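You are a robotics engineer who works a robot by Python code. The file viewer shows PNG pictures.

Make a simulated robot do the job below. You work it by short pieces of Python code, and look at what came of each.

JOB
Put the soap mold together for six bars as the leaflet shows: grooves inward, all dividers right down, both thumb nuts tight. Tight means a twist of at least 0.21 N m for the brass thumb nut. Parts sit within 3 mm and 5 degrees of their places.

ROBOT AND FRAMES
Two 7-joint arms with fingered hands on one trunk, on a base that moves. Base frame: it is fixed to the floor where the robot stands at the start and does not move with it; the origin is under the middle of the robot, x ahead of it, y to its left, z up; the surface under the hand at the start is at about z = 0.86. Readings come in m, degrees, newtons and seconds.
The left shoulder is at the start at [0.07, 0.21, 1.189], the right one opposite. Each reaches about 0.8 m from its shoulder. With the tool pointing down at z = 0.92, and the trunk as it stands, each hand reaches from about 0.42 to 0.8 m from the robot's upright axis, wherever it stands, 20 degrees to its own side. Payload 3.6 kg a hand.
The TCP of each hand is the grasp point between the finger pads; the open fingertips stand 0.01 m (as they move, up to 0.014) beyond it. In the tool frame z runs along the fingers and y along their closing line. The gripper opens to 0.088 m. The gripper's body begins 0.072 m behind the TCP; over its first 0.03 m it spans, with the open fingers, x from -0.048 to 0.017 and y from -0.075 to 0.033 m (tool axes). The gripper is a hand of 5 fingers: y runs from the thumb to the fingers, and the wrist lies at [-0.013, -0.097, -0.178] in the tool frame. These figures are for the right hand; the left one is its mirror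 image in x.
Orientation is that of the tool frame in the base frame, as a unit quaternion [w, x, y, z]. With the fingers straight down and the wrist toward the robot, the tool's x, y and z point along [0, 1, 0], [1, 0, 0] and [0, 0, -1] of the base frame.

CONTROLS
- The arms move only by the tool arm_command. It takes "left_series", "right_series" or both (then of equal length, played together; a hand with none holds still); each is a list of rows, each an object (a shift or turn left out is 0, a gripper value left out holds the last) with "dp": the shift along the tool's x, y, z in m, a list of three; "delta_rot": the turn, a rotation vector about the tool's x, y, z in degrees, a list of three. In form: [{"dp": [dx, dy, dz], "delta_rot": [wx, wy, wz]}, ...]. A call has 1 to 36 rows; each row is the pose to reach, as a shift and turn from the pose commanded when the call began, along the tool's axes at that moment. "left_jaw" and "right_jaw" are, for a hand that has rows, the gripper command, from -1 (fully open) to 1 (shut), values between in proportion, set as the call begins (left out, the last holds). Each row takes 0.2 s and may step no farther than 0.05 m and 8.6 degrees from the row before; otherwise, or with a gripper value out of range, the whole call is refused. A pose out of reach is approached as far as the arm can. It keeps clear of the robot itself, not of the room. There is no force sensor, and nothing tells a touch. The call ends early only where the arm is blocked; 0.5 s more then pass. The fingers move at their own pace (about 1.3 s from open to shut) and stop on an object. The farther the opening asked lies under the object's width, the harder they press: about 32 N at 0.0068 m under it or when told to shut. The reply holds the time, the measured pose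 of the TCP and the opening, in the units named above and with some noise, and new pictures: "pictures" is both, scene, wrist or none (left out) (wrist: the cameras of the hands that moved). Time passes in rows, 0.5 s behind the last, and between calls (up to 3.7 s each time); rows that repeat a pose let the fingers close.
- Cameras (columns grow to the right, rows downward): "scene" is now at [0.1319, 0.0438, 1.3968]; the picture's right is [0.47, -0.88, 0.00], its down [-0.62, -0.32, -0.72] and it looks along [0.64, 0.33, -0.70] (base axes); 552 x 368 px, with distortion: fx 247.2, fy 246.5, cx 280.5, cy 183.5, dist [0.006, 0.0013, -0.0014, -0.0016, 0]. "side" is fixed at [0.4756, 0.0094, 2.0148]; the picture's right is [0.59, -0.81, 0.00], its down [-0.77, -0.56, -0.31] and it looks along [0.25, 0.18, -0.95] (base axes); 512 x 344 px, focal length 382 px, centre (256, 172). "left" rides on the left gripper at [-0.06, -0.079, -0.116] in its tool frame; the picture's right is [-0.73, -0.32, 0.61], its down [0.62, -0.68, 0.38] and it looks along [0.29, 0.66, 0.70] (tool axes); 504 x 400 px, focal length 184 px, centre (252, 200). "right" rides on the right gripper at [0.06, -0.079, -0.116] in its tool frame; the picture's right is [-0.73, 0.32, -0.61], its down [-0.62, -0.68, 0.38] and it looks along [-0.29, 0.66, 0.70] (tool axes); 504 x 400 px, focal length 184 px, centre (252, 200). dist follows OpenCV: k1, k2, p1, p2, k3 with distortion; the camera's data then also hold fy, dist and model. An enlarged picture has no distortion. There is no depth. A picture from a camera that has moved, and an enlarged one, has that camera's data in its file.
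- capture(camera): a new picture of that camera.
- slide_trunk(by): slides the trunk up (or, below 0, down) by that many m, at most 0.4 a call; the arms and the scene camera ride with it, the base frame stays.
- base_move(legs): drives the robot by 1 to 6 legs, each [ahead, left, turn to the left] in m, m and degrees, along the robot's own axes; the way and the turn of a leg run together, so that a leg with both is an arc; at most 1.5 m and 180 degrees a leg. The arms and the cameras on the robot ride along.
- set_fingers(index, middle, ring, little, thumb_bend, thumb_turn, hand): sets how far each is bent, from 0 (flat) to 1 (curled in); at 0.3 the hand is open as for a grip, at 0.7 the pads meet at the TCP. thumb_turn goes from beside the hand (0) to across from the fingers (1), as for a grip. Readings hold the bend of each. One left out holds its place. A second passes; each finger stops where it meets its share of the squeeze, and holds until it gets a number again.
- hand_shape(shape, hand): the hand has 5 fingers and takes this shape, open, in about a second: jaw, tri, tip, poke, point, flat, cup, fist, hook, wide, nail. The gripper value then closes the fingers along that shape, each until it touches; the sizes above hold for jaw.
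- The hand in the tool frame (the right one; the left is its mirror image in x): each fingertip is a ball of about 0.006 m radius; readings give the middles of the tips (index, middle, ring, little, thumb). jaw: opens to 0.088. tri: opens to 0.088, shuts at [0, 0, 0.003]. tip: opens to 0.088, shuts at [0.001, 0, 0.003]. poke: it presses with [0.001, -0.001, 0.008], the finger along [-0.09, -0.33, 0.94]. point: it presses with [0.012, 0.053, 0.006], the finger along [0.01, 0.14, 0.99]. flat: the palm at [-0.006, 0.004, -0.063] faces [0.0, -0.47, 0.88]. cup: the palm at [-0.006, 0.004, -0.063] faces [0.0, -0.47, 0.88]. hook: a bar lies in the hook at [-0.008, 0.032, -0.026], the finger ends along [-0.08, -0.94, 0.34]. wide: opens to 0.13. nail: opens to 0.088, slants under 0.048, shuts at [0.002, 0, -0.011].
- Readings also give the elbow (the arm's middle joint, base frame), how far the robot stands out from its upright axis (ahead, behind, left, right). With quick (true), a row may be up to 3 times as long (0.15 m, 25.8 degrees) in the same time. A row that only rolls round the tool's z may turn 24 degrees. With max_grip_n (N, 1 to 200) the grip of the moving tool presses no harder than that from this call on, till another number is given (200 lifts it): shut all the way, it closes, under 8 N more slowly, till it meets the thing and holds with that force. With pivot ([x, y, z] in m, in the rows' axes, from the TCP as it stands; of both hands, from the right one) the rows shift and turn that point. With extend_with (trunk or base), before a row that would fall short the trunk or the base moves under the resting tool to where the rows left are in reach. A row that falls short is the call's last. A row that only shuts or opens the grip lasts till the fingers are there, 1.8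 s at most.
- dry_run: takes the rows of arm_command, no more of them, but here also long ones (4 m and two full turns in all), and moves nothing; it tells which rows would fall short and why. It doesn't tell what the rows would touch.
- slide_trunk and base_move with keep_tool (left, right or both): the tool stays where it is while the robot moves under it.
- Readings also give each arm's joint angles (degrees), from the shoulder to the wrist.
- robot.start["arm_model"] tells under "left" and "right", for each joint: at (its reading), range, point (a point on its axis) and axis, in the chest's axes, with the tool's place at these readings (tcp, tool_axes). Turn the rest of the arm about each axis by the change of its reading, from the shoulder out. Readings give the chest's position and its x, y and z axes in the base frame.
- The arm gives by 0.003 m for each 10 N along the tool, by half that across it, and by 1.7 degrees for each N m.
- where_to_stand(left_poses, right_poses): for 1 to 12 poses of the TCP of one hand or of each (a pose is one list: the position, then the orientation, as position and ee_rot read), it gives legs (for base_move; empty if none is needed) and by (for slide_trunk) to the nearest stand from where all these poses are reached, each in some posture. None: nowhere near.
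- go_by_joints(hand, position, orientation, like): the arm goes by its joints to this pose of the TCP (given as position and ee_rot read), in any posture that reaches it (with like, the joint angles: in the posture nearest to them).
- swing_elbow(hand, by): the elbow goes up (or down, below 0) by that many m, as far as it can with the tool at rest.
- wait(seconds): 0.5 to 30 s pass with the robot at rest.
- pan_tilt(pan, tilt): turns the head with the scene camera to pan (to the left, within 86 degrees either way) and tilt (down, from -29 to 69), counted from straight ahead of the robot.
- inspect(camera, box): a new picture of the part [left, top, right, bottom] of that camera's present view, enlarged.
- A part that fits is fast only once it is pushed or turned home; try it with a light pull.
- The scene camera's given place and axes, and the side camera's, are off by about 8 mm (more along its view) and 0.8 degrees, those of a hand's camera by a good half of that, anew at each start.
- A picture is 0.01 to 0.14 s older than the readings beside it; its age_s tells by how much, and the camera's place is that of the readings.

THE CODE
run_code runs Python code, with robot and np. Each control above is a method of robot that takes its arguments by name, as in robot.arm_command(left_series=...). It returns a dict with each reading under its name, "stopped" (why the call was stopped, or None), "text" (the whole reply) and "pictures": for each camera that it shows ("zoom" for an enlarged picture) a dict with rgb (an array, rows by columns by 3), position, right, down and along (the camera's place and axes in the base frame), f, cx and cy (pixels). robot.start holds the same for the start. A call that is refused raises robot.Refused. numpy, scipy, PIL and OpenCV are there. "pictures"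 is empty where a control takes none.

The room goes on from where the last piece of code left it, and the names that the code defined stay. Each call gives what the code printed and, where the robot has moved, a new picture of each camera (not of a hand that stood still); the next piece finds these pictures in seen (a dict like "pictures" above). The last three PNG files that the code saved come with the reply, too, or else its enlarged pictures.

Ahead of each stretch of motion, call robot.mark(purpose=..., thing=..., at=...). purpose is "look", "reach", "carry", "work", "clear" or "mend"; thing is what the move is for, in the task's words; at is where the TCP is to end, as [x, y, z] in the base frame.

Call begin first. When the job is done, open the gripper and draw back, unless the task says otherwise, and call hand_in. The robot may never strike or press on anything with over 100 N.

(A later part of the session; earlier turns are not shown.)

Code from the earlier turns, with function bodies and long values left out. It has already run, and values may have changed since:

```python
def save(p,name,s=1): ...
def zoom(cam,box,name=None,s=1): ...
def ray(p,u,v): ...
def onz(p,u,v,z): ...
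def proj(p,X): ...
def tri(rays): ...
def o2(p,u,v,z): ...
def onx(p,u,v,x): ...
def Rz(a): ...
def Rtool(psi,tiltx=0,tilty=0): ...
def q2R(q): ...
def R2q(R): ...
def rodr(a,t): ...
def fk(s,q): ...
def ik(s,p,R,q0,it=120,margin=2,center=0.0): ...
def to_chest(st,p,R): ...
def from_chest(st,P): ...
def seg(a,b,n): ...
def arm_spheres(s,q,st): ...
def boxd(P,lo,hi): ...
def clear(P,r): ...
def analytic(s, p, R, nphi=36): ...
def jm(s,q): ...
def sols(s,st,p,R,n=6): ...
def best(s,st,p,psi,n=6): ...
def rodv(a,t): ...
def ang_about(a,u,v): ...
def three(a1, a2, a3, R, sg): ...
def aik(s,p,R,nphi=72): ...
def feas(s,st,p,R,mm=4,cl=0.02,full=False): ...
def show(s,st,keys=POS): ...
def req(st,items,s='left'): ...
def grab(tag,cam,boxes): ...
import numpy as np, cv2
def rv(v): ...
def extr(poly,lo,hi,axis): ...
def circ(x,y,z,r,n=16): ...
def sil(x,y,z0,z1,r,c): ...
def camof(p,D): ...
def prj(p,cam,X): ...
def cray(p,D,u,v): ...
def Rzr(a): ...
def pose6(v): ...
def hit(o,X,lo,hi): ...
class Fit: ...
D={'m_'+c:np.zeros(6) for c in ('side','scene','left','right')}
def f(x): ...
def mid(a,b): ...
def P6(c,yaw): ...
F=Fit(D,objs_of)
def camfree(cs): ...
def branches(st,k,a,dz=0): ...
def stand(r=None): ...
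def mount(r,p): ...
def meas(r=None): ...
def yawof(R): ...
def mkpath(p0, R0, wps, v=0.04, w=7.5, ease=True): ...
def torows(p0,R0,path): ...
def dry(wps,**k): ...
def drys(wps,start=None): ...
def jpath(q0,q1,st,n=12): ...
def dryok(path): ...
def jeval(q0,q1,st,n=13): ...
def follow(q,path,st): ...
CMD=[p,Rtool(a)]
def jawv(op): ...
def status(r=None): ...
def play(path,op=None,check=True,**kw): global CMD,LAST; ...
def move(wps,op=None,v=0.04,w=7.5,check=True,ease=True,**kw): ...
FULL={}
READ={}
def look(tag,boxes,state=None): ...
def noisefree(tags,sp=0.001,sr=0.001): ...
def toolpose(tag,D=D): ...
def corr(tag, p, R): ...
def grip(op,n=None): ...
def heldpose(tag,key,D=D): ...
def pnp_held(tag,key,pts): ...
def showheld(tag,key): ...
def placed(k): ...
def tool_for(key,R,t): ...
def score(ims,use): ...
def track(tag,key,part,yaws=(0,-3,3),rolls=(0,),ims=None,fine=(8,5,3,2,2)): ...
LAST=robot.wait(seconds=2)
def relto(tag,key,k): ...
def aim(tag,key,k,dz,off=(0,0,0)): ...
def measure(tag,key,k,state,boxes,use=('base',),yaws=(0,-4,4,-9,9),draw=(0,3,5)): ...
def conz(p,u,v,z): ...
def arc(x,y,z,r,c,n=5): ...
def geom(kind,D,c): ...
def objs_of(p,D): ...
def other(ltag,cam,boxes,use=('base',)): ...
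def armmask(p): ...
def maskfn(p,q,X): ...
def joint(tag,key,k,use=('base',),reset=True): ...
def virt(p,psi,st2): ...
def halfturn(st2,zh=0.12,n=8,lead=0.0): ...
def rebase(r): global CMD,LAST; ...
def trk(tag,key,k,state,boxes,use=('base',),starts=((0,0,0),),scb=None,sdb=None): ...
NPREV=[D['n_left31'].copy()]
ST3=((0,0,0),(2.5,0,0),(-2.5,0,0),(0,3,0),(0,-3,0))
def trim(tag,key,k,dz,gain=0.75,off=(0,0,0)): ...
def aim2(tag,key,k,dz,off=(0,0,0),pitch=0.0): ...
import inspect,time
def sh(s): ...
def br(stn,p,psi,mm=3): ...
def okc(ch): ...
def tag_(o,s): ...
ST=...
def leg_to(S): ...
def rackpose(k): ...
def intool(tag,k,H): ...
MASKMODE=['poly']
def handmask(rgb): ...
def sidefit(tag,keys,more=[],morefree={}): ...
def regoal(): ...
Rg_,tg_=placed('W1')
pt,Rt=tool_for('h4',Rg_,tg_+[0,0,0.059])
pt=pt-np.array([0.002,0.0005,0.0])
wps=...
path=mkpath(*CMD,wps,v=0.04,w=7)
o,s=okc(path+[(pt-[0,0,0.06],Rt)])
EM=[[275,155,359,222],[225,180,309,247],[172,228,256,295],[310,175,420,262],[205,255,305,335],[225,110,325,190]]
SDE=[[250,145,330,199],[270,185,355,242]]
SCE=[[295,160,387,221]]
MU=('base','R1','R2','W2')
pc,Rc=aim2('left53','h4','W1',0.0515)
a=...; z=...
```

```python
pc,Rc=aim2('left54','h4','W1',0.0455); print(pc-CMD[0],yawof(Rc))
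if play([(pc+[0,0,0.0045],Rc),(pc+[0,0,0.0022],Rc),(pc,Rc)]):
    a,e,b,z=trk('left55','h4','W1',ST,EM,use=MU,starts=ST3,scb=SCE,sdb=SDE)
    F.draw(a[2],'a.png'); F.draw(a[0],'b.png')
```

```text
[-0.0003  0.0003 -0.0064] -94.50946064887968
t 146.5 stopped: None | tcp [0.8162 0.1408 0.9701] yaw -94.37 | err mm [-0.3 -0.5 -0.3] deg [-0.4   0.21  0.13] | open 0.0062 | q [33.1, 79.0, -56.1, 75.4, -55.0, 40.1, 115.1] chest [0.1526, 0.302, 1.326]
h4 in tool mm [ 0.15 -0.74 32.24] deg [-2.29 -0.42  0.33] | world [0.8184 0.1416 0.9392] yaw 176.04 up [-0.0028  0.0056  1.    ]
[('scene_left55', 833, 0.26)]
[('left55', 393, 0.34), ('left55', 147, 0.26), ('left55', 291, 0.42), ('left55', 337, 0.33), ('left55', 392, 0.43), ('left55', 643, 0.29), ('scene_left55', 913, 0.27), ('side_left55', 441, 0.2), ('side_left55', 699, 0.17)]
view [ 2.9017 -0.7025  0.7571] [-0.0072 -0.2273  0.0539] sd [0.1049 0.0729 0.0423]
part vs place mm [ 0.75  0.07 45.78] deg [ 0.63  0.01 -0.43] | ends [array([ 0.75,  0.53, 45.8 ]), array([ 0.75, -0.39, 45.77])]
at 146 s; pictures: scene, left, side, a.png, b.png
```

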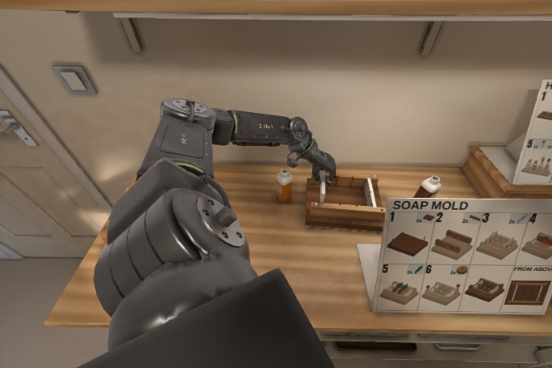

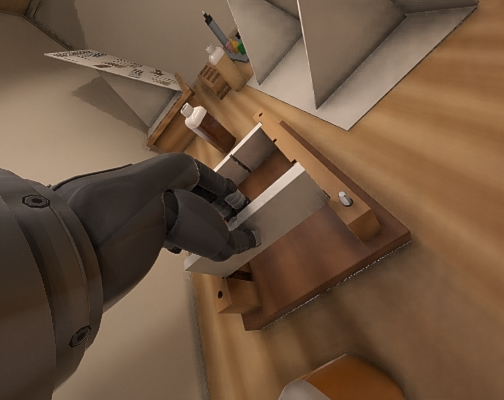

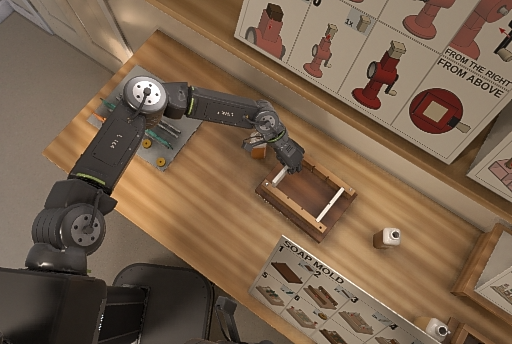

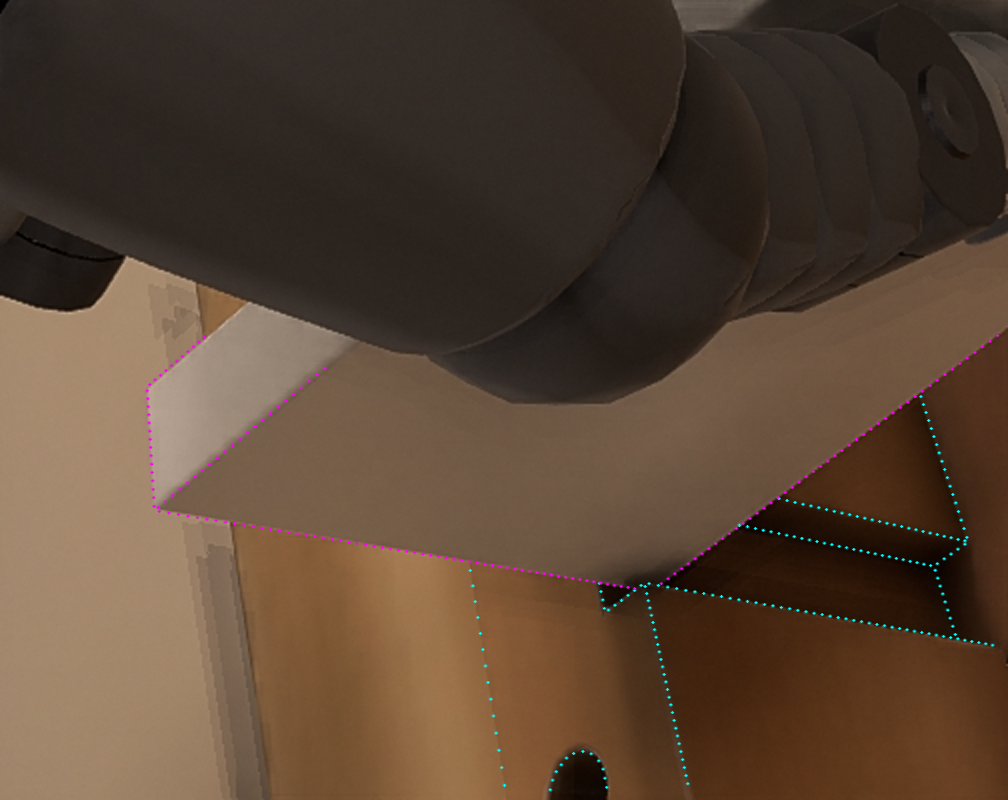

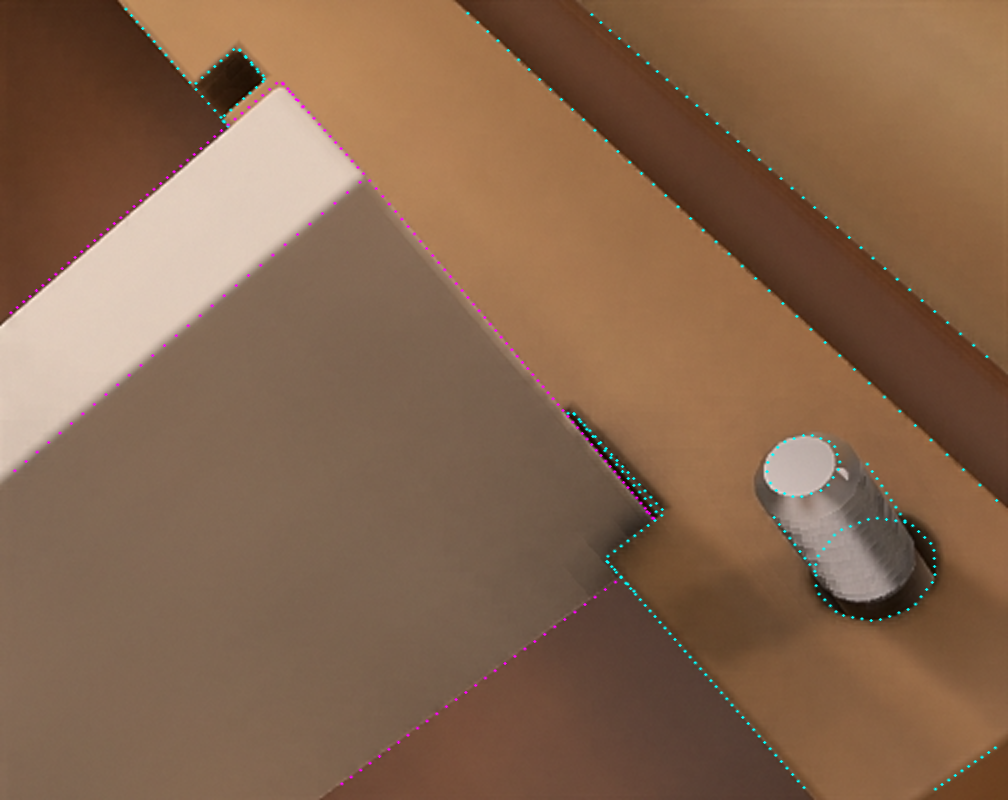

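```python
p=zoom('scene',[255,105,375,215],'a.png',1)
for u,v in [(252,330)]: pass
p2=zoom('side',[225,95,325,195],'b.png',1)
p['cam']='scene'; p['tag']='scene_left55'; p2['cam']='side'; p2['tag']='side_left55'
for q in (p,p2):
    print(q['rgb'].shape,prj(q,camof(q,D),np.array([[0.827,0.258,0.997],[0.827,0.258,1.043]])))
```

```text
(372, 552, 3) [[177.6253 228.9673]
 [178.6408 191.1019]]
(344, 512, 3) [[195.0054 153.3887]
 [195.1257 131.2454]]
at 146 s; pictures: a.png, b.png
```

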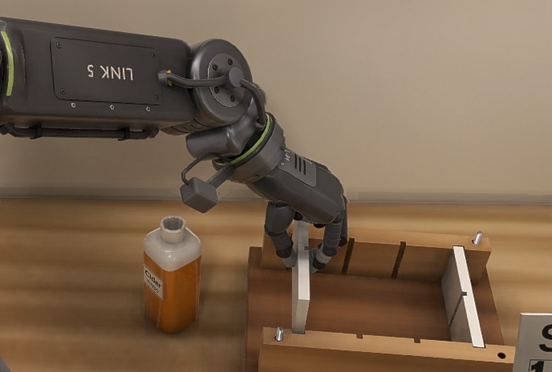

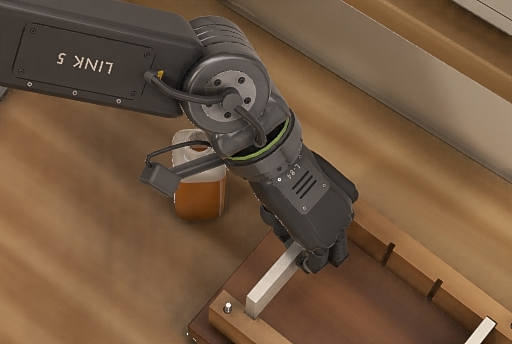

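```python
pc,Rc=aim2('left55','h4','W1',-0.001); print(pc-CMD[0],yawof(Rc))
if move([(pc,Rc)],v=0.008):
    EM2=[[275,155,359,222],[225,180,309,247],[172,228,256,295],[300,130,420,225],[150,255,290,370],[205,70,325,165]]
    a,e,b,z=trk('left56','h4','W1',ST,EM2,use=MU,starts=ST3,scb=SCE,sdb=SDE)
    F.draw(a[2],'a.png'); F.draw(a[0],'b.png')
```

```text
[ 0.0007 -0.0003 -0.0468] -94.08174750533287
t 148.3 stopped: None | tcp [0.8167 0.1406 0.9245] yaw -93.69 | err mm [-0.5 -0.4  0.9] deg [-0.37 -0.12  0.4 ] | open 0.0062 | q [31.0, 73.2, -56.4, 68.7, -54.2, 38.3, 110.3] chest [0.1524, 0.3023, 1.3261]
h4 in tool mm [ 0.21 -0.84 31.95] deg [-2.22 -0.56  0.18] | world [0.8186 0.141  0.8927] yaw 176.52 up [-0.0045 -0.0022  1.    ]
[('scene_left56', 803, 0.24)]
[('left56', 379, 0.37), ('left56', 145, 0.22), ('left56', 243, 0.34), ('left56', 361, 0.21), ('left56', 320, 0.36), ('left56', 594, 0.24), ('scene_left56', 852, 0.25), ('side_left56', 445, 0.16), ('side_left56', 703, 0.17)]
view [ 1.2293 -0.1867  0.2161] [-0.0126 -0.1688  0.0659] sd [0.0613 0.0435 0.0389]
part vs place mm [-0.75  0.49  0.14] deg [0.09 0.13 0.07] | ends [array([-0.75,  0.41,  0.27]), array([-0.75,  0.57, -0.  ])]
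at 148 s; pictures: scene, left, side, a.png, b.png
```

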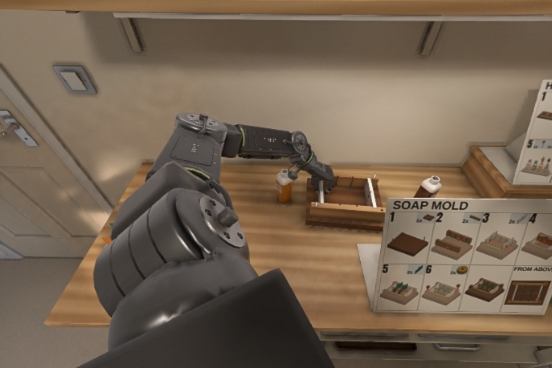

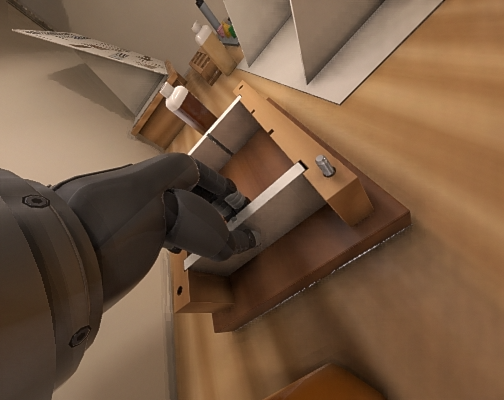

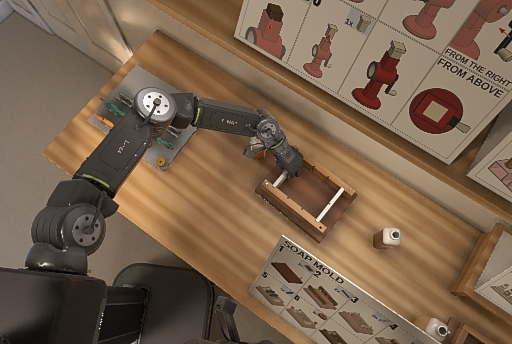

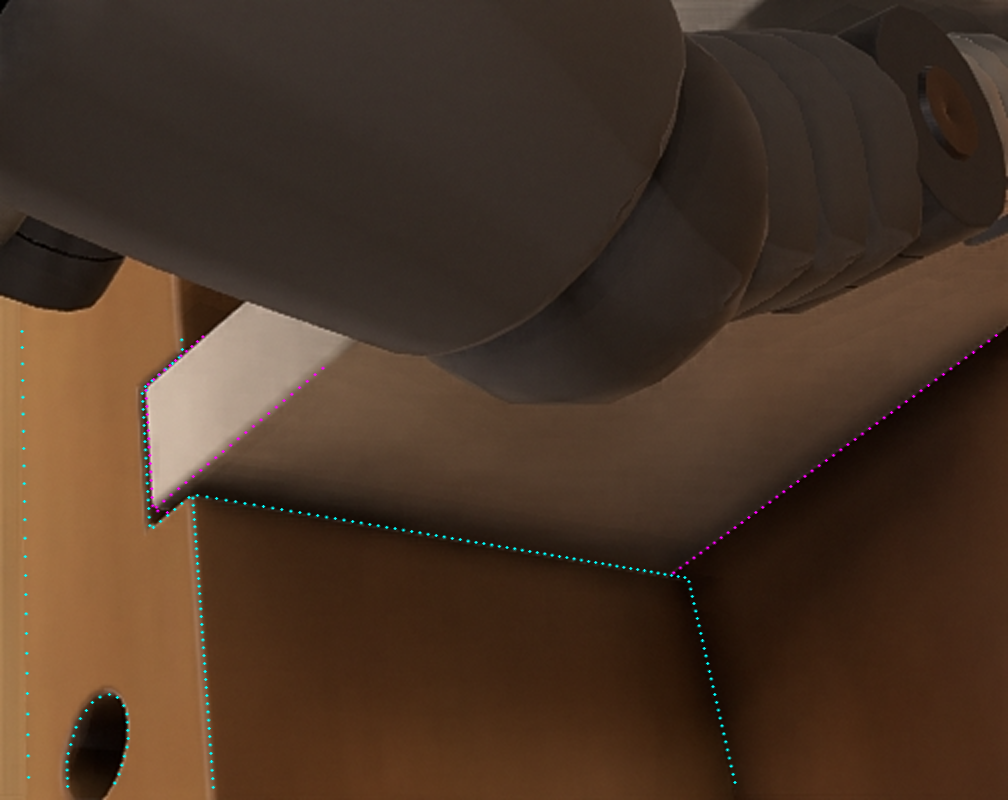

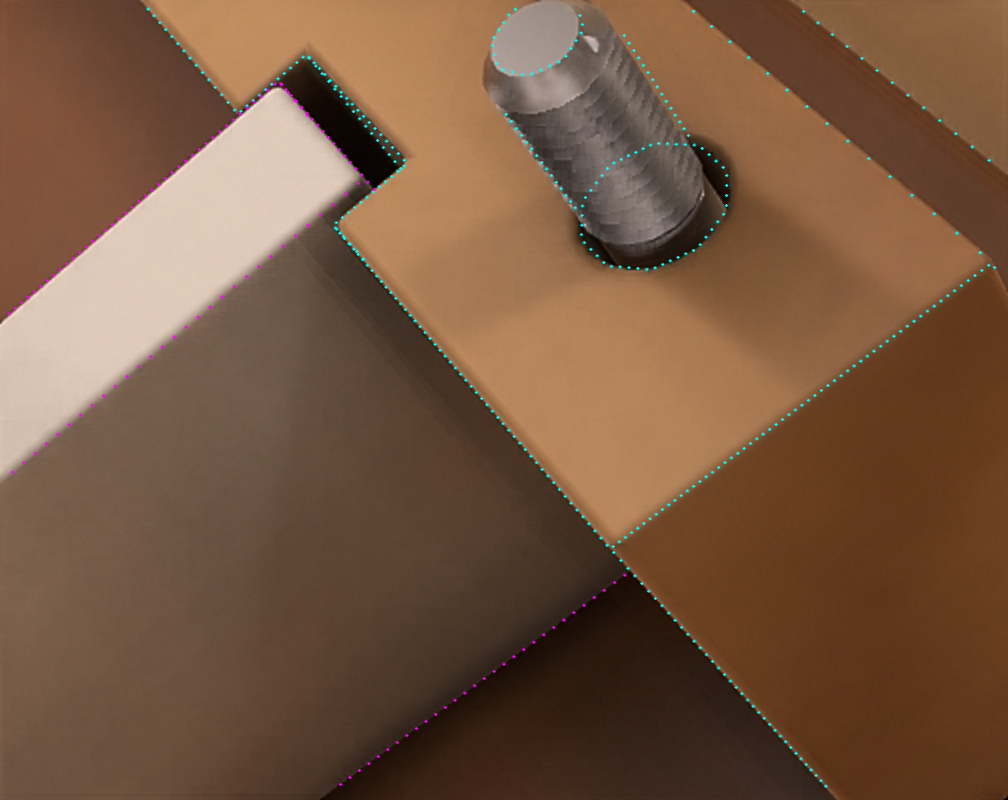

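```python
st=stand(); p0,R0=CMD; T=lambda p,y:(np.array(p,float),Rtool(y))
t0=time.time()
for v1,y1 in [((0.745,0.38,1.06),-58),((0.72,0.40,1.04),-45),((0.70,0.42,1.04),-70),((0.76,0.45,1.05),-30)]:
    h=[(p0+[0,0,0.06],R0),T([0.78,0.2,1.04],-85),T(v1,y1),T([0.626,0.68,1.0],0),T([0.625,0.687,0.92],2.35),T([0.625,0.687,1.0],2.35)]
    o,s=okc(h); line=tag_(o,s)+' :'
    if o:
        for v2,y2 in [((0.72,0.35,1.07),-5),((0.72,0.35,1.07),-25),((0.72,0.35,1.07),-50),((0.78,0.4,1.08),-20)]:
            line+=tag_(*okc(h+[T(v2,y2),T([0.80,0.09,1.05],-5),T([0.812,0.062,1.0],-3.6),T([0.812,0.062,0.94],-3.6)]))
    print(v1,y1,line, s[:120] if not o else '')
print(time.time()-t0)
```

```text
(0.745, 0.38, 1.06) -58  OK :  7  7  8  7 
(0.72, 0.4, 1.04) -45  OK :  7  7  8  7 
(0.7, 0.42, 1.04) -70  OK :  7  7  8  7 
(0.76, 0.45, 1.05) -30  OK :  7  7  8  7 
12.814543724060059
at 148 s; pictures: scene, side
```

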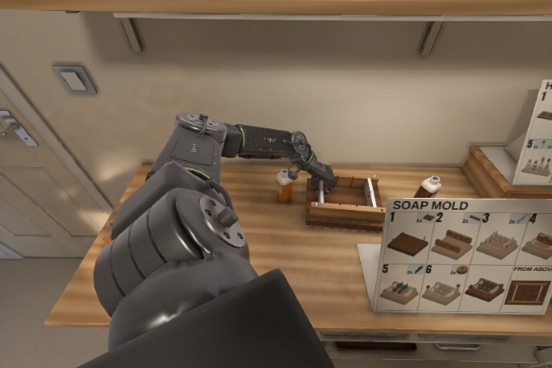

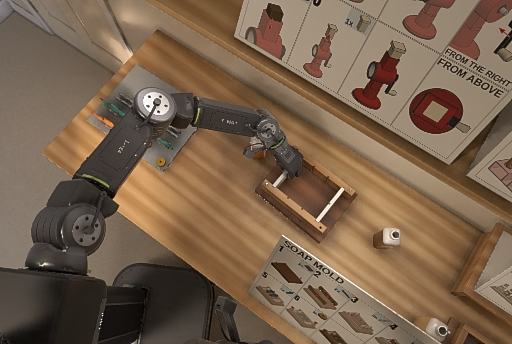

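```python
h=[(p0+[0,0,0.06],R0),T([0.78,0.2,1.04],-85),T((0.72,0.40,1.04),-45),T([0.626,0.68,1.0],0),T([0.625,0.687,0.92],2.35),T([0.625,0.687,1.0],2.35)]
tail=[T([0.812,0.062,1.02],-3.6),T([0.812,0.062,0.94],-3.6)]
print(okc(h+[T((0.72,0.35,1.07),-5)]+tail)[1][:200])
rng=np.random.default_rng(0); good=[]
t0=time.time()
for i in range(70):
    v2=np.array([rng.uniform(0.6,0.85),rng.uniform(0.35,0.62),rng.uniform(1.0,1.15)]); y2=rng.uniform(-40,35)
    o,s=okc(h+[T(v2,y2)]+tail)
    if o: good.append((v2,y2)); print('OK',v2,y2)
    elif i<8: print(v2,round(y2),s[:100])
print(time.time()-t0)
for nm,p,psi in [('Opick',[0.625,0.687,1.0],2.4),('mid',[0.72,0.37,1.06],0),('Oplace',[0.812,0.062,1.02],-3.6),('Oplace',[0.812,0.062,0.94],-3.6)]: print(nm,br(st,p,psi))
```

```text
row 7, 8, 9 (row 7: joint 6, 7 at its end (1 is at the shoulder); short by 0.236 m and 5.0 degrees; another posture of the arm reaches the last pose; with extend_with the robot looks for a place from 
[0.7592 0.4228 1.0061] -39 row 8, 9 (row 8: joint 6, 7 at its end (1 is at the shoulder); short by 0.297 m and 28.0 degrees; an
[0.8033 0.5964 1.091 ] 15 row 7, 8, 9 (row 7: joint 6, 7 at its end (1 is at the shoulder); short by 0.129 m and 8.0 degrees; 
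[0.7359 0.6025 1.1224] -40 row 8, 9 (row 8: joint 6, 7 at its end (1 is at the shoulder); short by 0.413 m and 27.0 degrees; an
[0.8144 0.3591 1.1094] -27 row 7, 8, 9 (row 7: joint 6, 7 at its end (1 is at the shoulder); short by 0.222 m and 17.0 degrees;
[0.8158 0.4962 1.045 ] -8 row 7, 8, 9 (row 7: joint 6, 7 at its end (1 is at the shoulder); short by 0.095 m and 4.0 degrees; 
[0.6071 0.3836 1.1006] 9 row 7, 8, 9 (row 7: joint 6, 7 at its end (1 is at the shoulder); short by 0.225 m and 5.0 degrees; 
[0.7538 0.4536 1.1496] 34 row 7, 8, 9 (row 7: joint 6, 7 at its end (1 is at the shoulder); short by 0.245 m and 25.0 degrees;
[0.7714 0.5256 1.1033] -11 row 7, 8, 9 (row 7: joint 6, 7 at its end (1 is at the shoulder); short by 0.095 m and 5.0 degrees; 
43.015323638916016
Opick [-51  -1  94 105  65 -67 -21] m13 n15 q7[-156,-15] q1[-62,152] | [   0  106 -134  105  116   68   38] m12 n15 q7[23,164] q1[-62,152]
mid [ 150   35  121  137  -16  -40 -165] m6 n35 q7[-164,164] q1[-9,150] | [132  25 122 137 151  47  41] m6 n29 q7[-114,90] q1[22,145]
Oplace [ 102   61 -131   92   53  -62  105] m16 n25 q7[-57,123] q1[-61,109] | [ 102   61 -131   92 -127   62  -75] m16 n19 q7[-88,150] q1[-61,109]
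Oplace [  83   58 -120   83   46  -58  109] m23 n26 q7[-75,117] q1[21,96] | [  83   58 -120   83 -134   58  -71] m23 n24 q7[-164,128] q1[22,96]
at 148 s; pictures: scene, side
```

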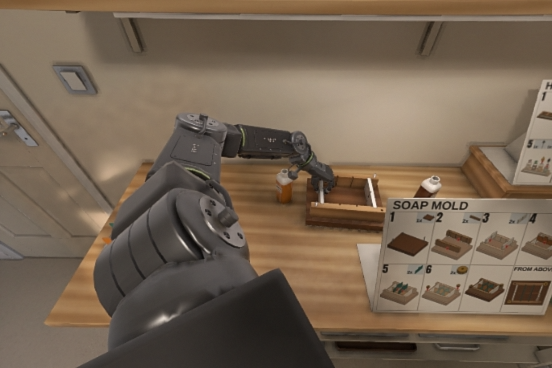

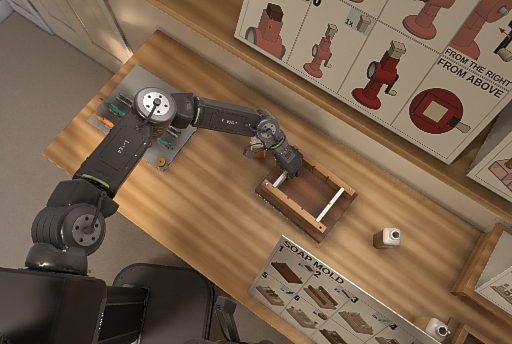

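```python
t0=time.time(); good=[]; cnt={}
for i in range(90):
    v1=np.array([rng.uniform(0.62,0.85),rng.uniform(0.33,0.68),rng.uniform(1.02,1.14)]); y1=rng.uniform(-150,10)
    h=[(p0+[0,0,0.1],R0),T(v1,y1),T([0.626,0.68,1.0],0),T([0.625,0.687,0.92],2.35),T([0.625,0.687,1.0],2.35)]
    o,s=okc(h+[T((0.75,0.37,1.07),-15)]+tail)
    k=tag_(o,s); cnt[k]=cnt.get(k,0)+1
    if o: good.append((v1,y1)); print('OK',v1,y1)
    elif 'joint 6, 7' not in s: print(v1,round(y1),s[:80])
print(cnt,time.time()-t0)
```

```text
[0.7358 0.5937 1.1297] -74 row 4, 7, 8 (row 4: joint 2, 3 at its end (1 is at the shoulder); short by 0.012
[0.7513 0.3628 1.067 ] -138 row 4, 7, 8 (row 4: joint 2, 3 at its end (1 is at the shoulder); short by 0.011
[0.7932 0.4837 1.0906] -130 row 2, 4, 7, 8 (row 2: joint 6 at its end (1 is at the shoulder); short by 0.017
[0.787  0.428  1.0429] -12 row 3, 4, 5, 6, 8 (row 3: joint 2, 7 at its end (1 is at the shoulder); short by
[0.7498 0.4996 1.1279] -136 row 2, 4, 7, 8 (row 2: joint 6 at its end (1 is at the shoulder); short by 0.013
[0.7034 0.4455 1.1332] -118 row 4, 7, 8 (row 4: joint 2, 3 at its end (1 is at the shoulder); short by 0.009
[0.7378 0.3384 1.0396] -9 row 3, 4, 5, 6, 8 (row 3: joint 2, 7 at its end (1 is at the shoulder); short by
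[0.7107 0.6772 1.1308] -126 row 2, 3, 4, 7, 8 (row 2: joint 6 at its end (1 is at the shoulder); short by 0.
[0.7557 0.5737 1.0364] -100 row 4, 7, 8 (row 4: joint 2, 3 at its end (1 is at the shoulder); short by 0.009
[0.7847 0.6454 1.061 ] -112 row 2, 3, 4, 7, 8 (row 2: joint 6 at its end (1 is at the shoulder); short by 0.
[0.809  0.5347 1.0772] -109 row 2, 4, 7, 8 (row 2: joint 6 at its end (1 is at the shoulder); short by 0.009
[0.6367 0.3363 1.0896] -119 row 4, 7, 8 (row 4: joint 2, 3 at its end (1 is at the shoulder); short by 0.011
[0.6734 0.5921 1.0972] -34 row 4, 7, 8 (row 4: joint 2, 3 at its end (1 is at the shoulder); short by 0.011
[0.639  0.4535 1.0824] -82 row 4, 7, 8 (row 4: joint 2, 3 at its end (1 is at the shoulder); short by 0.01 
[0.6293 0.3979 1.1334] -124 row 4, 7, 8 (row 4: joint 2, 3 at its end (1 is at the shoulder); short by 0.008
[0.816  0.6177 1.067 ] -75 row 4, 7, 8 (row 4: joint 2, 3 at its end (1 is at the shoulder); short by 0.011
[0.779  0.6495 1.1187] -121 row 2, 3, 4, 7, 8 (row 2: joint 6 at its end (1 is at the shoulder); short by 0.
[0.6665 0.6583 1.0314] -149 row 3, 4, 7, 8 (row 3: joint 6 at its end (1 is at the shoulder); short by 0.05 
[0.6598 0.5352 1.135 ] -35 row 7, 8 (row 7: joint 2, 5 at its end (1 is at the shoulder); short by 0.24 m a
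[0.8455 0.5311 1.138 ] -16 row 4, 7, 8 (row 4: joint 2, 3 at its end (1 is at the shoulder); short by 0.011
[0.799  0.641  1.0958] -93 row 2, 3, 4, 7, 8 (row 2: joint 6 at its end (1 is at the shoulder); short by 0.
[0.7415 0.4093 1.1133] -123 row 4, 7, 8 (row 4: joint 2, 3 at its end (1 is at the shoulder); short by 0.009
[0.7796 0.5349 1.1079] -67 row 4, 7, 8 (row 4: joint 2, 3 at its end (1 is at the shoulder); short by 0.008
[0.7422 0.6244 1.0784] -74 row 4, 7, 8 (row 4: joint 2, 3 at its end (1 is at the shoulder); short by 0.012
[0.6794 0.3846 1.1054] -15 row 2, 3, 4, 5, 6, 8 (row 2: joint 2, 4 at its end (1 is at the shoulder); short
[0.8354 0.4657 1.0398] -10 row 3, 4, 5, 6, 8 (row 3: joint 2, 7 at its end (1 is at the shoulder); short by
[0.8014 0.5423 1.043 ] -131 row 2, 3, 4, 7, 8 (row 2: joint 6 at its end (1 is at the shoulder); short by 0.
[0.7364 0.6154 1.046 ] -138 row 2, 3, 4, 7, 8 (row 2: joint 6 at its end (1 is at the shoulder); short by 0.
[0.7467 0.3971 1.0281] -26 row 3, 4, 5, 6, 8 (row 3: joint 2, 7 at its end (1 is at the shoulder); short by
[0.8089 0.4694 1.0553] -106 row 4, 7, 8 (row 4: joint 2, 3 at its end (1 is at the shoulder); short by 0.011
[0.703  0.5319 1.0833] -93 row 4, 7, 8 (row 4: joint 2, 3 at its end (1 is at the shoulder); short by 0.011
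[0.7666 0.5665 1.087 ] -88 row 4, 7, 8 (row 4: joint 2, 3 at its end (1 is at the shoulder); short by 0.011
[0.7635 0.5372 1.0608] -101 row 4, 7, 8 (row 4: joint 2, 3 at its end (1 is at the shoulder); short by 0.009
[0.7455 0.5443 1.0933] -89 row 4, 7, 8 (row 4: joint 2, 3 at its end (1 is at the shoulder); short by 0.011
[0.6387 0.6363 1.133 ] -108 row 4, 7, 8 (row 4: joint 2, 3 at its end (1 is at the shoulder); short by 0.015
[0.6228 0.4991 1.0419] 5 row 3, 4, 5, 6, 8 (row 3: joint 2, 7 at its end (1 is at the shoulder); short by
[0.8265 0.6662 1.0925] -68 row 2, 4, 7, 8 (row 2: joint 6 at its end (1 is at the shoulder); short by 0.01 
[0.8115 0.5583 1.0498] -1 row 3, 4, 5, 6, 8 (row 3: joint 2, 7 at its end (1 is at the shoulder); short by
[0.7211 0.6007 1.0801] -121 row 2, 4, 7, 8 (row 2: joint 6 at its end (1 is at the shoulder); short by 0.015
[0.6881 0.531  1.0372] -148 row 4, 7, 8 (row 4: joint 2, 3 at its end (1 is at the shoulder); short by 0.012
[0.7198 0.5968 1.0937] -98 row 4, 7, 8 (row 4: joint 2, 3 at its end (1 is at the shoulder); short by 0.008
[0.785  0.4996 1.1399] -26 row 4, 7, 8 (row 4: joint 2, 3 at its end (1 is at the shoulder); short by 0.011
[0.811  0.4208 1.0383] -118 row 4, 7, 8 (row 4: joint 2, 3 at its end (1 is at the shoulder); short by 0.011
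[0.7861 0.3816 1.0537] -33 row 3, 4, 5, 6, 8 (row 3: joint 2, 7 at its end (1 is at the shoulder); short by
[0.7507 0.645  1.0737] -85 row 4, 7, 8 (row 4: joint 2, 3 at its end (1 is at the shoulder); short by 0.009
[0.6905 0.411  1.0981] -108 row 4, 7, 8 (row 4: joint 2, 3 at its end (1 is at the shoulder); short by 0.011
[0.7645 0.6434 1.0404] -126 row 2, 3, 4, 7, 8 (row 2: joint 6 at its end (1 is at the shoulder); short by 0.
[0.648  0.3568 1.0841] -123 row 4, 7, 8 (row 4: joint 2, 3 at its end (1 is at the shoulder); short by 0.009
[0.6698 0.4546 1.0467] -105 row 4, 7, 8 (row 4: joint 2, 3 at its end (1 is at the shoulder); short by 0.011
[0.7893 0.6084 1.0906] -129 row 2, 3, 4, 7, 8 (row 2: joint 6 at its end (1 is at the shoulder); short by 0.
[0.6393 0.4431 1.1313] -74 row 7, 8 (row 7: joint 2, 5 at its end (1 is at the shoulder); short by 0.24 m a
[0.783  0.441  1.1268] -107 row 4, 7, 8 (row 4: joint 2, 3 at its end (1 is at the shoulder); short by 0.011
[0.6474 0.4794 1.0948] -90 row 4, 7, 8 (row 4: joint 2, 3 at its end (1 is at the shoulder); short by 0.012
[0.6258 0.3947 1.049 ] -33 row 2, 3, 4, 5, 6, 8 (row 2: joint 4 at its end (1 is at the shoulder); short by
{'  4': 29, '  6': 36, '  2': 15, '  3': 8, '  7': 2} 67.11328387260437
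at 148 s; pictures: scene, side
```

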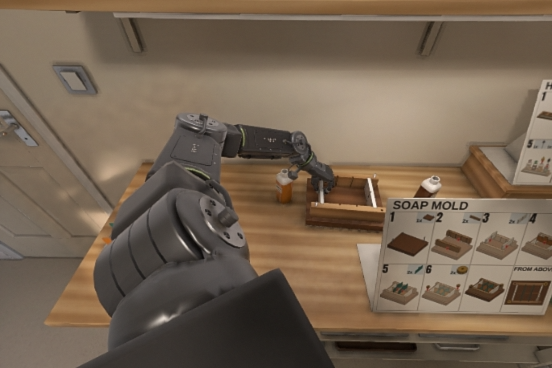

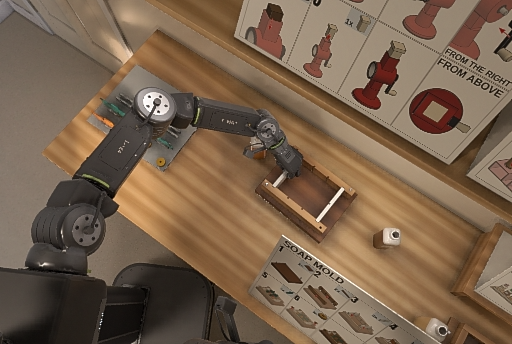

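```python
def sols_(p,psi,mm=3):
    S=feas('left',st,np.array(p,float),Rtool(psi),mm=mm,full=True); return np.array([x[0] for x in S])
Qa=sols_([0.625,0.687,1.01],2.35); Qb=sols_([0.812,0.062,1.03],-3.6)
qa=Qa[np.argmin(np.abs(Qa-[75,141,-130,100,-36,8,138]).sum(1))]; print(qa.round())
for r in Qa[np.argsort(np.abs(Qa-qa).sum(1))][:10]: print('  ',r.round())
o_=np.argsort(np.linalg.norm(Qb-qa,axis=1))[:6]
for i in o_: print(Qb[i].round(),np.round(jeval(qa,Qb[i],st),3))
jpath(qa,Qb[o_[0]],st)
```

```text
[  50.  142. -142.  106.   91.   25.   25.]
   [  50.  142. -142.  106.   91.   25.   25.]
   [  47.  139. -143.  106.   93.   29.   26.]
   [  43.  136. -144.  106.   96.   33.   26.]
   [  20.  116. -144.  106.  108.   57.   33.]
   [  15.  113. -142.  106.  110.   60.   35.]
   [   8.  110. -139.  106.  112.   64.   37.]
   [  -0.  107. -134.  106.  114.   68.   38.]
   [ -11.  105. -127.  106.  117.   72.   40.]
   [ -25.  103. -117.  106.  119.   75.   42.]
   [  50.  142. -142.  106.  -89.  -25. -155.]
[  92.   65. -114.   93.   50.  -68.   99.] [-0.048  0.138  0.726]
[  99.   63. -124.   93.   52.  -66.  102.] [-0.058  0.147  0.736]
[  84.   66. -103.   93.   47.  -71.   97.] [-0.043  0.129  0.718]
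[ 105.   61. -133.   93.   54.  -63.  104.] [-0.06   0.157  0.745]
[ 75.  67. -92.  93.  45. -74.  94.] [-0.051  0.122  0.712]
[ 110.   59. -141.   93.   57.  -60.  107.] [-0.06   0.165  0.754]
[0.625 0.687 1.01 ] z-axis [-0.  0. -1.] elbow [0.45 0.61 1.46] (np.float64(0.1750047591558991), 'table')
[0.642 0.636 0.967] z-axis [-0.13 -0.08 -0.99] elbow [0.48 0.62 1.43] (np.float64(0.13292773355872992), 'table')
[0.657 0.584 0.933] z-axis [-0.25 -0.11 -0.96] elbow [0.51 0.61 1.4 ] (np.float64(0.09870842928601756), 'table')
[0.674 0.531 0.908] z-axis [-0.34 -0.12 -0.93] elbow [0.54 0.6  1.38] (np.float64(0.07274486841741093), 'table')
[0.691 0.477 0.891] z-axis [-0.4  -0.09 -0.91] elbow [0.57 0.58 1.35] (np.float64(0.055358624663019586), 'table')
[0.711 0.421 0.883] z-axis [-0.43 -0.05 -0.9 ] elbow [0.59 0.56 1.33] (np.float64(0.04687847820423511), 'table')
[0.731 0.364 0.883] z-axis [-0.43 -0.01 -0.9 ] elbow [0.62 0.53 1.32] (np.float64(0.04765873466464302), 'table')
[0.753 0.305 0.892] z-axis [-0.4   0.03 -0.92] elbow [0.64 0.5  1.31] (np.float64(0.01561673005152791), 'bottle')
[0.773 0.245 0.911] z-axis [-0.33  0.05 -0.94] elbow [0.65 0.46 1.3 ] (np.float64(-0.016877453727292845), 'bottle')
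[0.791 0.183 0.94 ] z-axis [-0.24  0.06 -0.97] elbow [0.66 0.42 1.3 ] (np.float64(0.006804967266590953), 'bottle')
[0.805 0.122 0.98 ] z-axis [-0.13  0.04 -0.99] elbow [0.67 0.39 1.31] (np.float64(0.07749177951337935), 'bottle')
[0.812 0.062 1.03 ] z-axis [ 0.  0. -1.] elbow [0.68 0.35 1.32] (np.float64(0.07493856579762057), 'leaf')
at 148 s; pictures: none, as the robot has not moved
```

```python
t0=time.time()
for v1,y1 in [((0.66,0.535,1.135),-35),((0.639,0.443,1.131),-74)]:
    h=[(p0+[0,0,0.1],R0),T(v1,y1),T([0.626,0.68,1.0],0),T([0.625,0.687,0.92],2.35),T([0.625,0.687,1.0],2.35)]
    print(v1,y1,okc(h)[1][:80])
    for v2 in [(0.72,0.37,1.07),(0.80,0.45,1.07),(0.66,0.40,1.07),(0.8,0.33,1.07),(0.68,0.30,1.10)]:
        print('   ',v2,[ (lambda o,s:'OK' if o else s[4]+':'+s.split('joint ')[1].split(' at')[0] if 'joint ' in s else s[:30])(*okc(h+[T(v2,y2)]+tail)) for y2 in (-60,-45,-30,-15,0,20)])
print(time.time()-t0)
```

```text
(0.66, 0.535, 1.135) -35 every row is in reach
    (0.72, 0.37, 1.07) ['7:2, 5', '7:2, 5', '7:2, 5', '7:2, 5', '7:2, 5', '6:2, 5']
    (0.8, 0.45, 1.07) ['7:2, 5', '7:2, 5', '7:2, 5', '7:2, 5', '7:2, 5', '7:2, 5']
    (0.66, 0.4, 1.07) ['7:2, 5', '7:2, 5', '7:2, 5', '6:4', '6:4', '6:4']
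    (0.8, 0.33, 1.07) ['7:2, 5', '7:2, 5', '7:2, 5', '7:2, 5', '6:2, 5', '6:2, 5']
    (0.68, 0.3, 1.1) ['7:2, 5', '7:2, 5', '6:4', '6:4', '6:4', '6:4']
(0.639, 0.443, 1.131) -74 every row is in reach
    (0.72, 0.37, 1.07) ['7:2, 5', '7:2, 5', '7:2, 5', '7:2, 5', '7:2, 5', '6:2, 5']
    (0.8, 0.45, 1.07) ['7:2, 5', '7:2, 5', '7:2, 5', '7:2, 5', '7:2, 5', '7:2, 5']
    (0.66, 0.4, 1.07) ['7:2, 5', '7:2, 5', '7:2, 5', '6:4', '6:4', '6:4']
    (0.8, 0.33, 1.07) ['7:2, 5', '7:2, 5', '7:2, 5', '7:2, 5', '6:2, 5', '6:2, 5']
    (0.68, 0.3, 1.1) ['7:2, 5', '7:2, 5', '6:2, 4', '6:4', '6:4', '6:4']
39.270867586135864
at 148 s; pictures: scene, side
```

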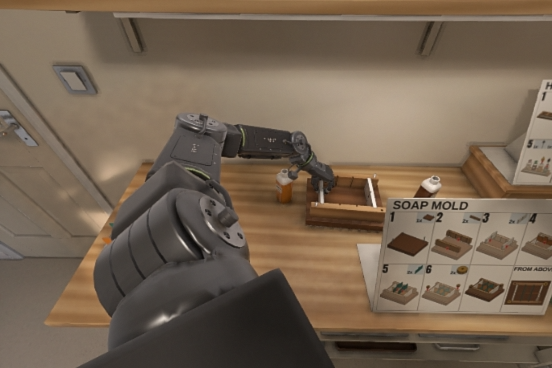

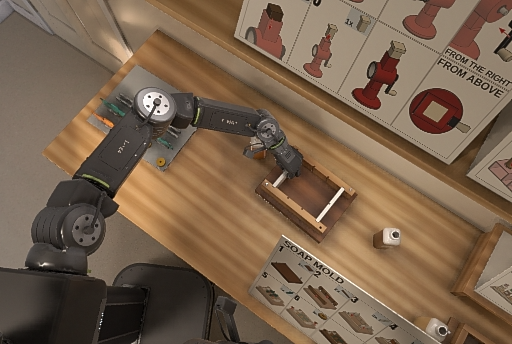

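```python
for t,r in READ.items():
    p,R=meas(r); print(t,r['time_s'],p.round(3),round(yawof(R)),np.round(r['left_joint angles']).astype(int),np.round(stand(r),2))
```

```text
left4 21.3 [0.83  0.681 0.975] 3 [-51  25  95  63  62 -57 -22] [  0.16   0.33 -72.99   1.33]
left5 23.6 [0.832 0.672 0.906] 2 [-44  28  91  51  63 -50 -31] [  0.16   0.33 -72.99   1.33]
left6 25.6 [0.833 0.672 0.906] 2 [-44  28  91  51  63 -50 -31] [  0.16   0.33 -72.99   1.33]
left7 26.6 [0.834 0.672 0.968] 2 [-50  26  93  62  62 -56 -22] [  0.16   0.33 -73.     1.33]
left8 32.5 [0.882 0.054 1.003] -14 [  9  66  -9  81  34 -67  62] [  0.16   0.32 -72.99   1.33]
left9 37.5 [0.835 0.65  0.965] 0 [-50  24  90  67  62 -56 -20] [  0.16   0.33 -72.99   1.33]
left10 41.2 [0.834 0.649 0.903] 0 [-44  26  87  56  62 -49 -28] [  0.16   0.33 -72.99   1.33]
left11 41.9 [0.837 0.649 0.914] 0 [-45  26  87  58  62 -50 -26] [  0.16   0.33 -73.     1.33]
left12 43.9 [0.836 0.648 0.915] 0 [-45  26  87  59  62 -50 -26] [  0.16   0.33 -72.99   1.33]
left13 49.9 [0.883 0.059 1.   ] -3 [ 16  66 -16  79  31 -75  72] [  0.16   0.32 -72.99   1.32]
left14 51.3 [0.882 0.06  0.998] -17 [  8  70 -14  82  37 -62  64] [  0.16   0.32 -72.99   1.32]
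left15 53.0 [0.882 0.06  0.998] -17 [  9  70 -14  82  37 -62  64] [  0.16   0.32 -72.99   1.32]
left16 56.6 [0.877 0.062 0.927] -35 [  5  66 -16  72  46 -42  40] [  0.16   0.32 -73.     1.32]
left17 58.0 [0.879 0.06  0.929] -22 [  8  64 -16  74  34 -52  58] [  0.16   0.32 -72.99   1.33]
left18 60.1 [0.879 0.061 0.935] -16 [  9  62 -16  74  31 -57  63] [  0.16   0.32 -72.99   1.33]
left19 63.0 [0.88  0.058 1.003] -1 [ 15  64 -14  80  30 -76  74] [  0.16   0.32 -73.     1.33]
left20 64.5 [0.881 0.057 0.985] -1 [ 13  63 -13  79  28 -72  76] [  0.16   0.32 -72.99   1.33]
left21 65.6 [0.88  0.057 0.965] -1 [ 14  61 -14  77  26 -71  76] [  0.16   0.32 -72.99   1.33]
left22 66.1 [0.879 0.057 0.964] -2 [ 13  61 -15  77  26 -70  76] [  0.16   0.32 -72.99   1.33]
left23 66.6 [0.882 0.056 0.962] -2 [ 14  61 -15  76  26 -69  75] [  0.16   0.32 -72.99   1.33]
left24 68.7 [0.883 0.057 0.943] -2 [ 15  58 -16  71  23 -66  74] [  0.15   0.33 -72.98   1.33]
left25 70.0 [0.88  0.055 0.95 ] -2 [ 13  60 -16  76  25 -67  78] [  0.16   0.32 -73.     1.33]
left26 71.4 [0.882 0.056 0.946] -2 [ 13  60 -16  75  25 -66  78] [  0.16   0.32 -73.     1.33]
left27 73.3 [0.883 0.056 0.922] -1 [ 13  58 -16  71  23 -62  79] [  0.16   0.32 -73.     1.33]
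left28 79.9 [0.771 0.613 0.954] 2 [  76  144 -138   90   -3   -4  117] [  0.16   0.33 -72.99   1.33]
left29 83.4 [0.773 0.613 0.916] 2 [  85  143 -143   83   -4   -3  114] [  0.16   0.33 -72.99   1.33]
left30 91.1 [0.743 0.375 1.05 ] -173 [ 34 116 -88  87 -34  78  26] [  0.16   0.33 -72.99   1.33]
left31 93.7 [0.737 0.069 1.05 ] 175 [ 34 116 -88  87 -34  78  26] [  0.15   0.14 -84.65   1.33]
left32 95.3 [0.739 0.062 1.   ] 178 [ 30 108 -89  79 -30  76  25] [  0.15   0.14 -84.66   1.33]
left33 96.8 [0.738 0.064 0.988] 177 [ 30 106 -90  78 -31  74  24] [  0.15   0.14 -84.67   1.33]
left34 98.4 [0.739 0.064 0.988] 177 [ 31 107 -92  78 -27  73  19] [  0.15   0.14 -84.66   1.33]
left35 99.7 [0.74  0.067 0.999] 177 [ 32 110 -95  80 -24  73  13] [  0.15   0.14 -84.66   1.33]
left36 101.4 [0.736 0.064 0.965] 176 [ 30 104 -94  76 -26  71  16] [  0.15   0.14 -84.66   1.33]
left37 102.9 [0.74  0.064 0.954] 176 [ 30 102 -95  74 -25  70  16] [  0.15   0.14 -84.66   1.33]
left38 104.7 [0.738 0.065 0.93 ] 177 [ 29  98 -96  71 -24  69  15] [  0.15   0.14 -84.66   1.33]
left39 107.1 [0.74  0.065 1.009] 177 [ 28 110 -88  81 -29  74  22] [  0.15   0.14 -84.66   1.33]
left40 110.3 [0.742 0.527 1.008] -174 [ 28 110 -88  81 -29  74  22] [  0.15   0.51 -75.4    1.33]
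left41 112.1 [0.726 0.553 0.905] -177 [  26   96 -100   72  -23   64   10] [  0.15   0.51 -75.4    1.33]
left42 113.1 [0.726 0.549 0.903] -177 [  26   96 -100   72  -23   64   10] [  0.15   0.51 -75.4    1.33]
left43 114.2 [0.728 0.55  0.909] -177 [ 26  97 -99  73 -24  65  11] [  0.15   0.51 -75.4    1.33]
left44 117.9 [0.723 0.477 1.038] -156 [ 28 114 -85  83 -28  77  26] [  0.15   0.31 -60.08   1.33]
left45 122.5 [ 0.808 -0.024  0.989] -92 [ 50  51 -48  56 -86  54 135] [  0.15   0.3  -60.1    1.33]
left46 123.9 [ 0.807 -0.023  0.977] -85 [ 46  53 -47  59 -86  47 142] [  0.15   0.3  -60.1    1.33]
left47 124.9 [ 0.806 -0.022  0.978] -87 [ 47  52 -47  58 -85  49 139] [  0.15   0.3  -60.1    1.33]
left48 125.9 [ 0.808 -0.022  0.971] -87 [ 47  51 -47  56 -85  49 138] [  0.15   0.3  -60.1    1.33]
left49 127.7 [ 0.807 -0.022  0.925] -88 [ 45  46 -46  47 -83  47 128] [  0.15   0.3  -60.09   1.32]
left50 135.1 [0.723 0.709 0.959] 3 [  80  143 -133   83  -36    8  138] [  0.15   0.3  -60.1    1.32]
left51 136.5 [0.723 0.711 0.905] 3 [  93  142 -140   74  -36    9  133] [  0.15   0.3  -60.1    1.32]
left52 139.4 [0.723 0.71  0.908] 3 [  92  142 -140   75  -36    9  133] [  0.15   0.3  -60.1    1.32]
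left53 144.1 [0.816 0.14  0.982] -93 [ 35  80 -56  77 -57  41 119] [  0.15   0.3  -60.1    1.33]
left54 145.5 [0.818 0.14  0.976] -94 [ 34  79 -56  76 -56  41 116] [  0.15   0.3  -60.1    1.33]
left55 146.5 [0.816 0.141 0.97 ] -94 [ 33  79 -56  75 -55  40 115] [  0.15   0.3  -60.1    1.33]
left56 148.3 [0.817 0.141 0.924] -94 [ 31  73 -56  69 -54  38 110] [  0.15   0.3  -60.1    1.33]
at 148 s; pictures: none, as the robot has not moved
```

```python
def jev(q0,q1,n=15):
    cl=(9,''); P=[]; tilt=0
    for t in np.linspace(0,1,n):
        q=np.array(q0)*(1-t)+np.array(q1)*t; S_,r_=arm_spheres('left',q,st); pc_,Rc_=fk('left',q)[:2]; p=from_chest(st,pc_); P.append(p); tilt=max(tilt,np.degrees(np.arccos(-Rc_[2,2])))
        c=clear(np.vstack([S_,p]),np.r_[r_,0.04]); cl=min(cl,c)
    P=np.array(P); d=P[-1]-P[0]; tt=np.clip((P-P[0])@d/(d@d),0,1); dev=np.linalg.norm(P-P[0]-tt[:,None]*d,axis=1).max()
    return cl,dev,np.linalg.norm(np.diff(P,axis=0),axis=1).sum(),min(P[0,2],P[-1,2])-P[:,2].min(),tilt
qn=np.array(LAST['left_joint angles'],float); out=[]
t0=time.time()
for ps,ys in [((0.81,0.14,1.03),-93),((0.76,0.25,1.06),-80),((0.74,0.38,1.06),-58)]:
    qs,e_=follow(qn,mkpath(p0,R0,[(p0+[0,0,0.08],R0),T(ps,ys)]),st)
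    for pe,ye in [((0.626,0.687,1.0),2.35),((0.626,0.687,1.06),2.35),((0.70,0.55,1.06),-10),((0.74,0.45,1.06),-30)]:
        Q=sols_(pe,ye,6); Q=Q[(Q[:,5]<0)&(Q[:,4]>-20)&(Q[:,4]<140)]
        for q in Q[::2]:
            r=jev(qs,q); out.append((ps,ys,qs,pe,ye,q,r))
ok=[o for o in out if o[6][0][0]>0.02 and o[6][1]<0.2 and o[6][3]<0.05]
print(len(out),len(ok),time.time()-t0)
for o in sorted(ok,key=lambda o:o[6][1])[:25]: print(o[0],o[1],o[2].round(),'->',o[3],o[4],o[5].round(),'cl %.3f %s dev %.3f len %.2f sink %.3f tilt %.0f'%(o[6][0][0],o[6][0][1],*o[6][1:]))
```

```text
27 8 1.1668181419372559
(0.74, 0.38, 1.06) -58 [ 52. 130. -96. 116. -42.  15. 129.] -> (0.74, 0.45, 1.06) -30 [  42.  136. -101.  120.  -20.   -3.  127.] cl 0.095 bottle dev 0.001 len 0.07 sink 0.001 tilt 1
(0.76, 0.25, 1.06) -80 [ 36. 112. -70. 108. -45.  24. 128.] -> (0.74, 0.45, 1.06) -30 [  42.  136. -101.  120.  -20.   -3.  127.] cl 0.036 bottle dev 0.009 len 0.20 sink 0.002 tilt 1
(0.74, 0.38, 1.06) -58 [ 52. 130. -96. 116. -42.  15. 129.] -> (0.74, 0.45, 1.06) -30 [  53.  137. -103.  120.   68.   -8.   34.] cl 0.094 bottle dev 0.029 len 0.10 sink 0.000 tilt 9
(0.76, 0.25, 1.06) -80 [ 36. 112. -70. 108. -45.  24. 128.] -> (0.74, 0.45, 1.06) -30 [  53.  137. -103.  120.   68.   -8.   34.] cl 0.037 bottle dev 0.047 len 0.23 sink 0.000 tilt 12
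(0.74, 0.38, 1.06) -58 [ 52. 130. -96. 116. -42.  15. 129.] -> (0.74, 0.45, 1.06) -30 [  64.  139. -105.  120.   76.  -17.   22.] cl 0.092 bottle dev 0.050 len 0.14 sink 0.000 tilt 13
(0.81, 0.14, 1.03) -93 [ 40.  84. -56.  82. -63.  46. 129.] -> (0.74, 0.45, 1.06) -30 [  53.  137. -103.  120.   68.   -8.   34.] cl 0.061 bottle dev 0.069 len 0.37 sink 0.000 tilt 20
(0.76, 0.25, 1.06) -80 [ 36. 112. -70. 108. -45.  24. 128.] -> (0.74, 0.45, 1.06) -30 [  64.  139. -105.  120.   76.  -17.   22.] cl 0.037 bottle dev 0.078 len 0.28 sink 0.000 tilt 17
(0.81, 0.14, 1.03) -93 [ 40.  84. -56.  82. -63.  46. 129.] -> (0.74, 0.45, 1.06) -30 [  64.  139. -105.  120.   76.  -17.   22.] cl 0.061 bottle dev 0.110 len 0.43 sink 0.000 tilt 26
at 148 s; pictures: none, as the robot has not moved
```

```python
wps=[(p0+[0,0,0.06],R0),T([0.78,0.2,1.04],-85),T((0.72,0.40,1.04),-45),T([0.63,0.67,1.0],0),T([0.6262,0.6878,0.975],2.0)]
path=mkpath(p0,R0,wps,v=0.045,w=7.5); print(len(path))
o,s=okc(path+[T([0.6262,0.6878,0.945],2.0),T([0.6262,0.6878,0.92],2.0),T([0.6262,0.6878,1.0],2.0),T([0.72,0.5,1.07],-25)]); print(s)
if o:
    robot.mark(purpose='clear',thing='second white end wall',at=(p0+[0,0,0.06]).tolist())
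    play([(p0+[0,0,0.0005],R0),(p0+[0,0,0.001],R0)],op=0.025,check=False)
    ST['W1']='mold'
    robot.mark(purpose='reach',thing='orange long divider',at=[0.625,0.687,0.921])
    play(mkpath(*CMD,wps,v=0.045,w=7.5))
    MASKMODE[0]='auto'
    a=look('left57',[],ST); save(FULL['left57'],'l.png',2)
```

```text
18
every row is in reach
t 150.1 stopped: None | tcp [0.8165 0.1408 0.9241] yaw -93.80 | err mm [-0.7 -0.2 -0.5] deg [-0.36 -0.12  0.28] | open 0.0262 | q [30.9, 73.3, -56.4, 68.8, -54.2, 38.2, 110.3] chest [0.1524, 0.302, 1.326]
t 155.0 stopped: None | tcp [0.625  0.6888 0.9744] yaw 2.27 | err mm [-1.2  1.  -0.6] deg [0.   0.   0.27] | open 0.0262 | q [-49.0, -1.3, 93.0, 102.1, -116.0, 64.9, 156.6] chest [0.1495, 0.3034, 1.3258]
at 155 s; pictures: scene, left, side, l.png
```

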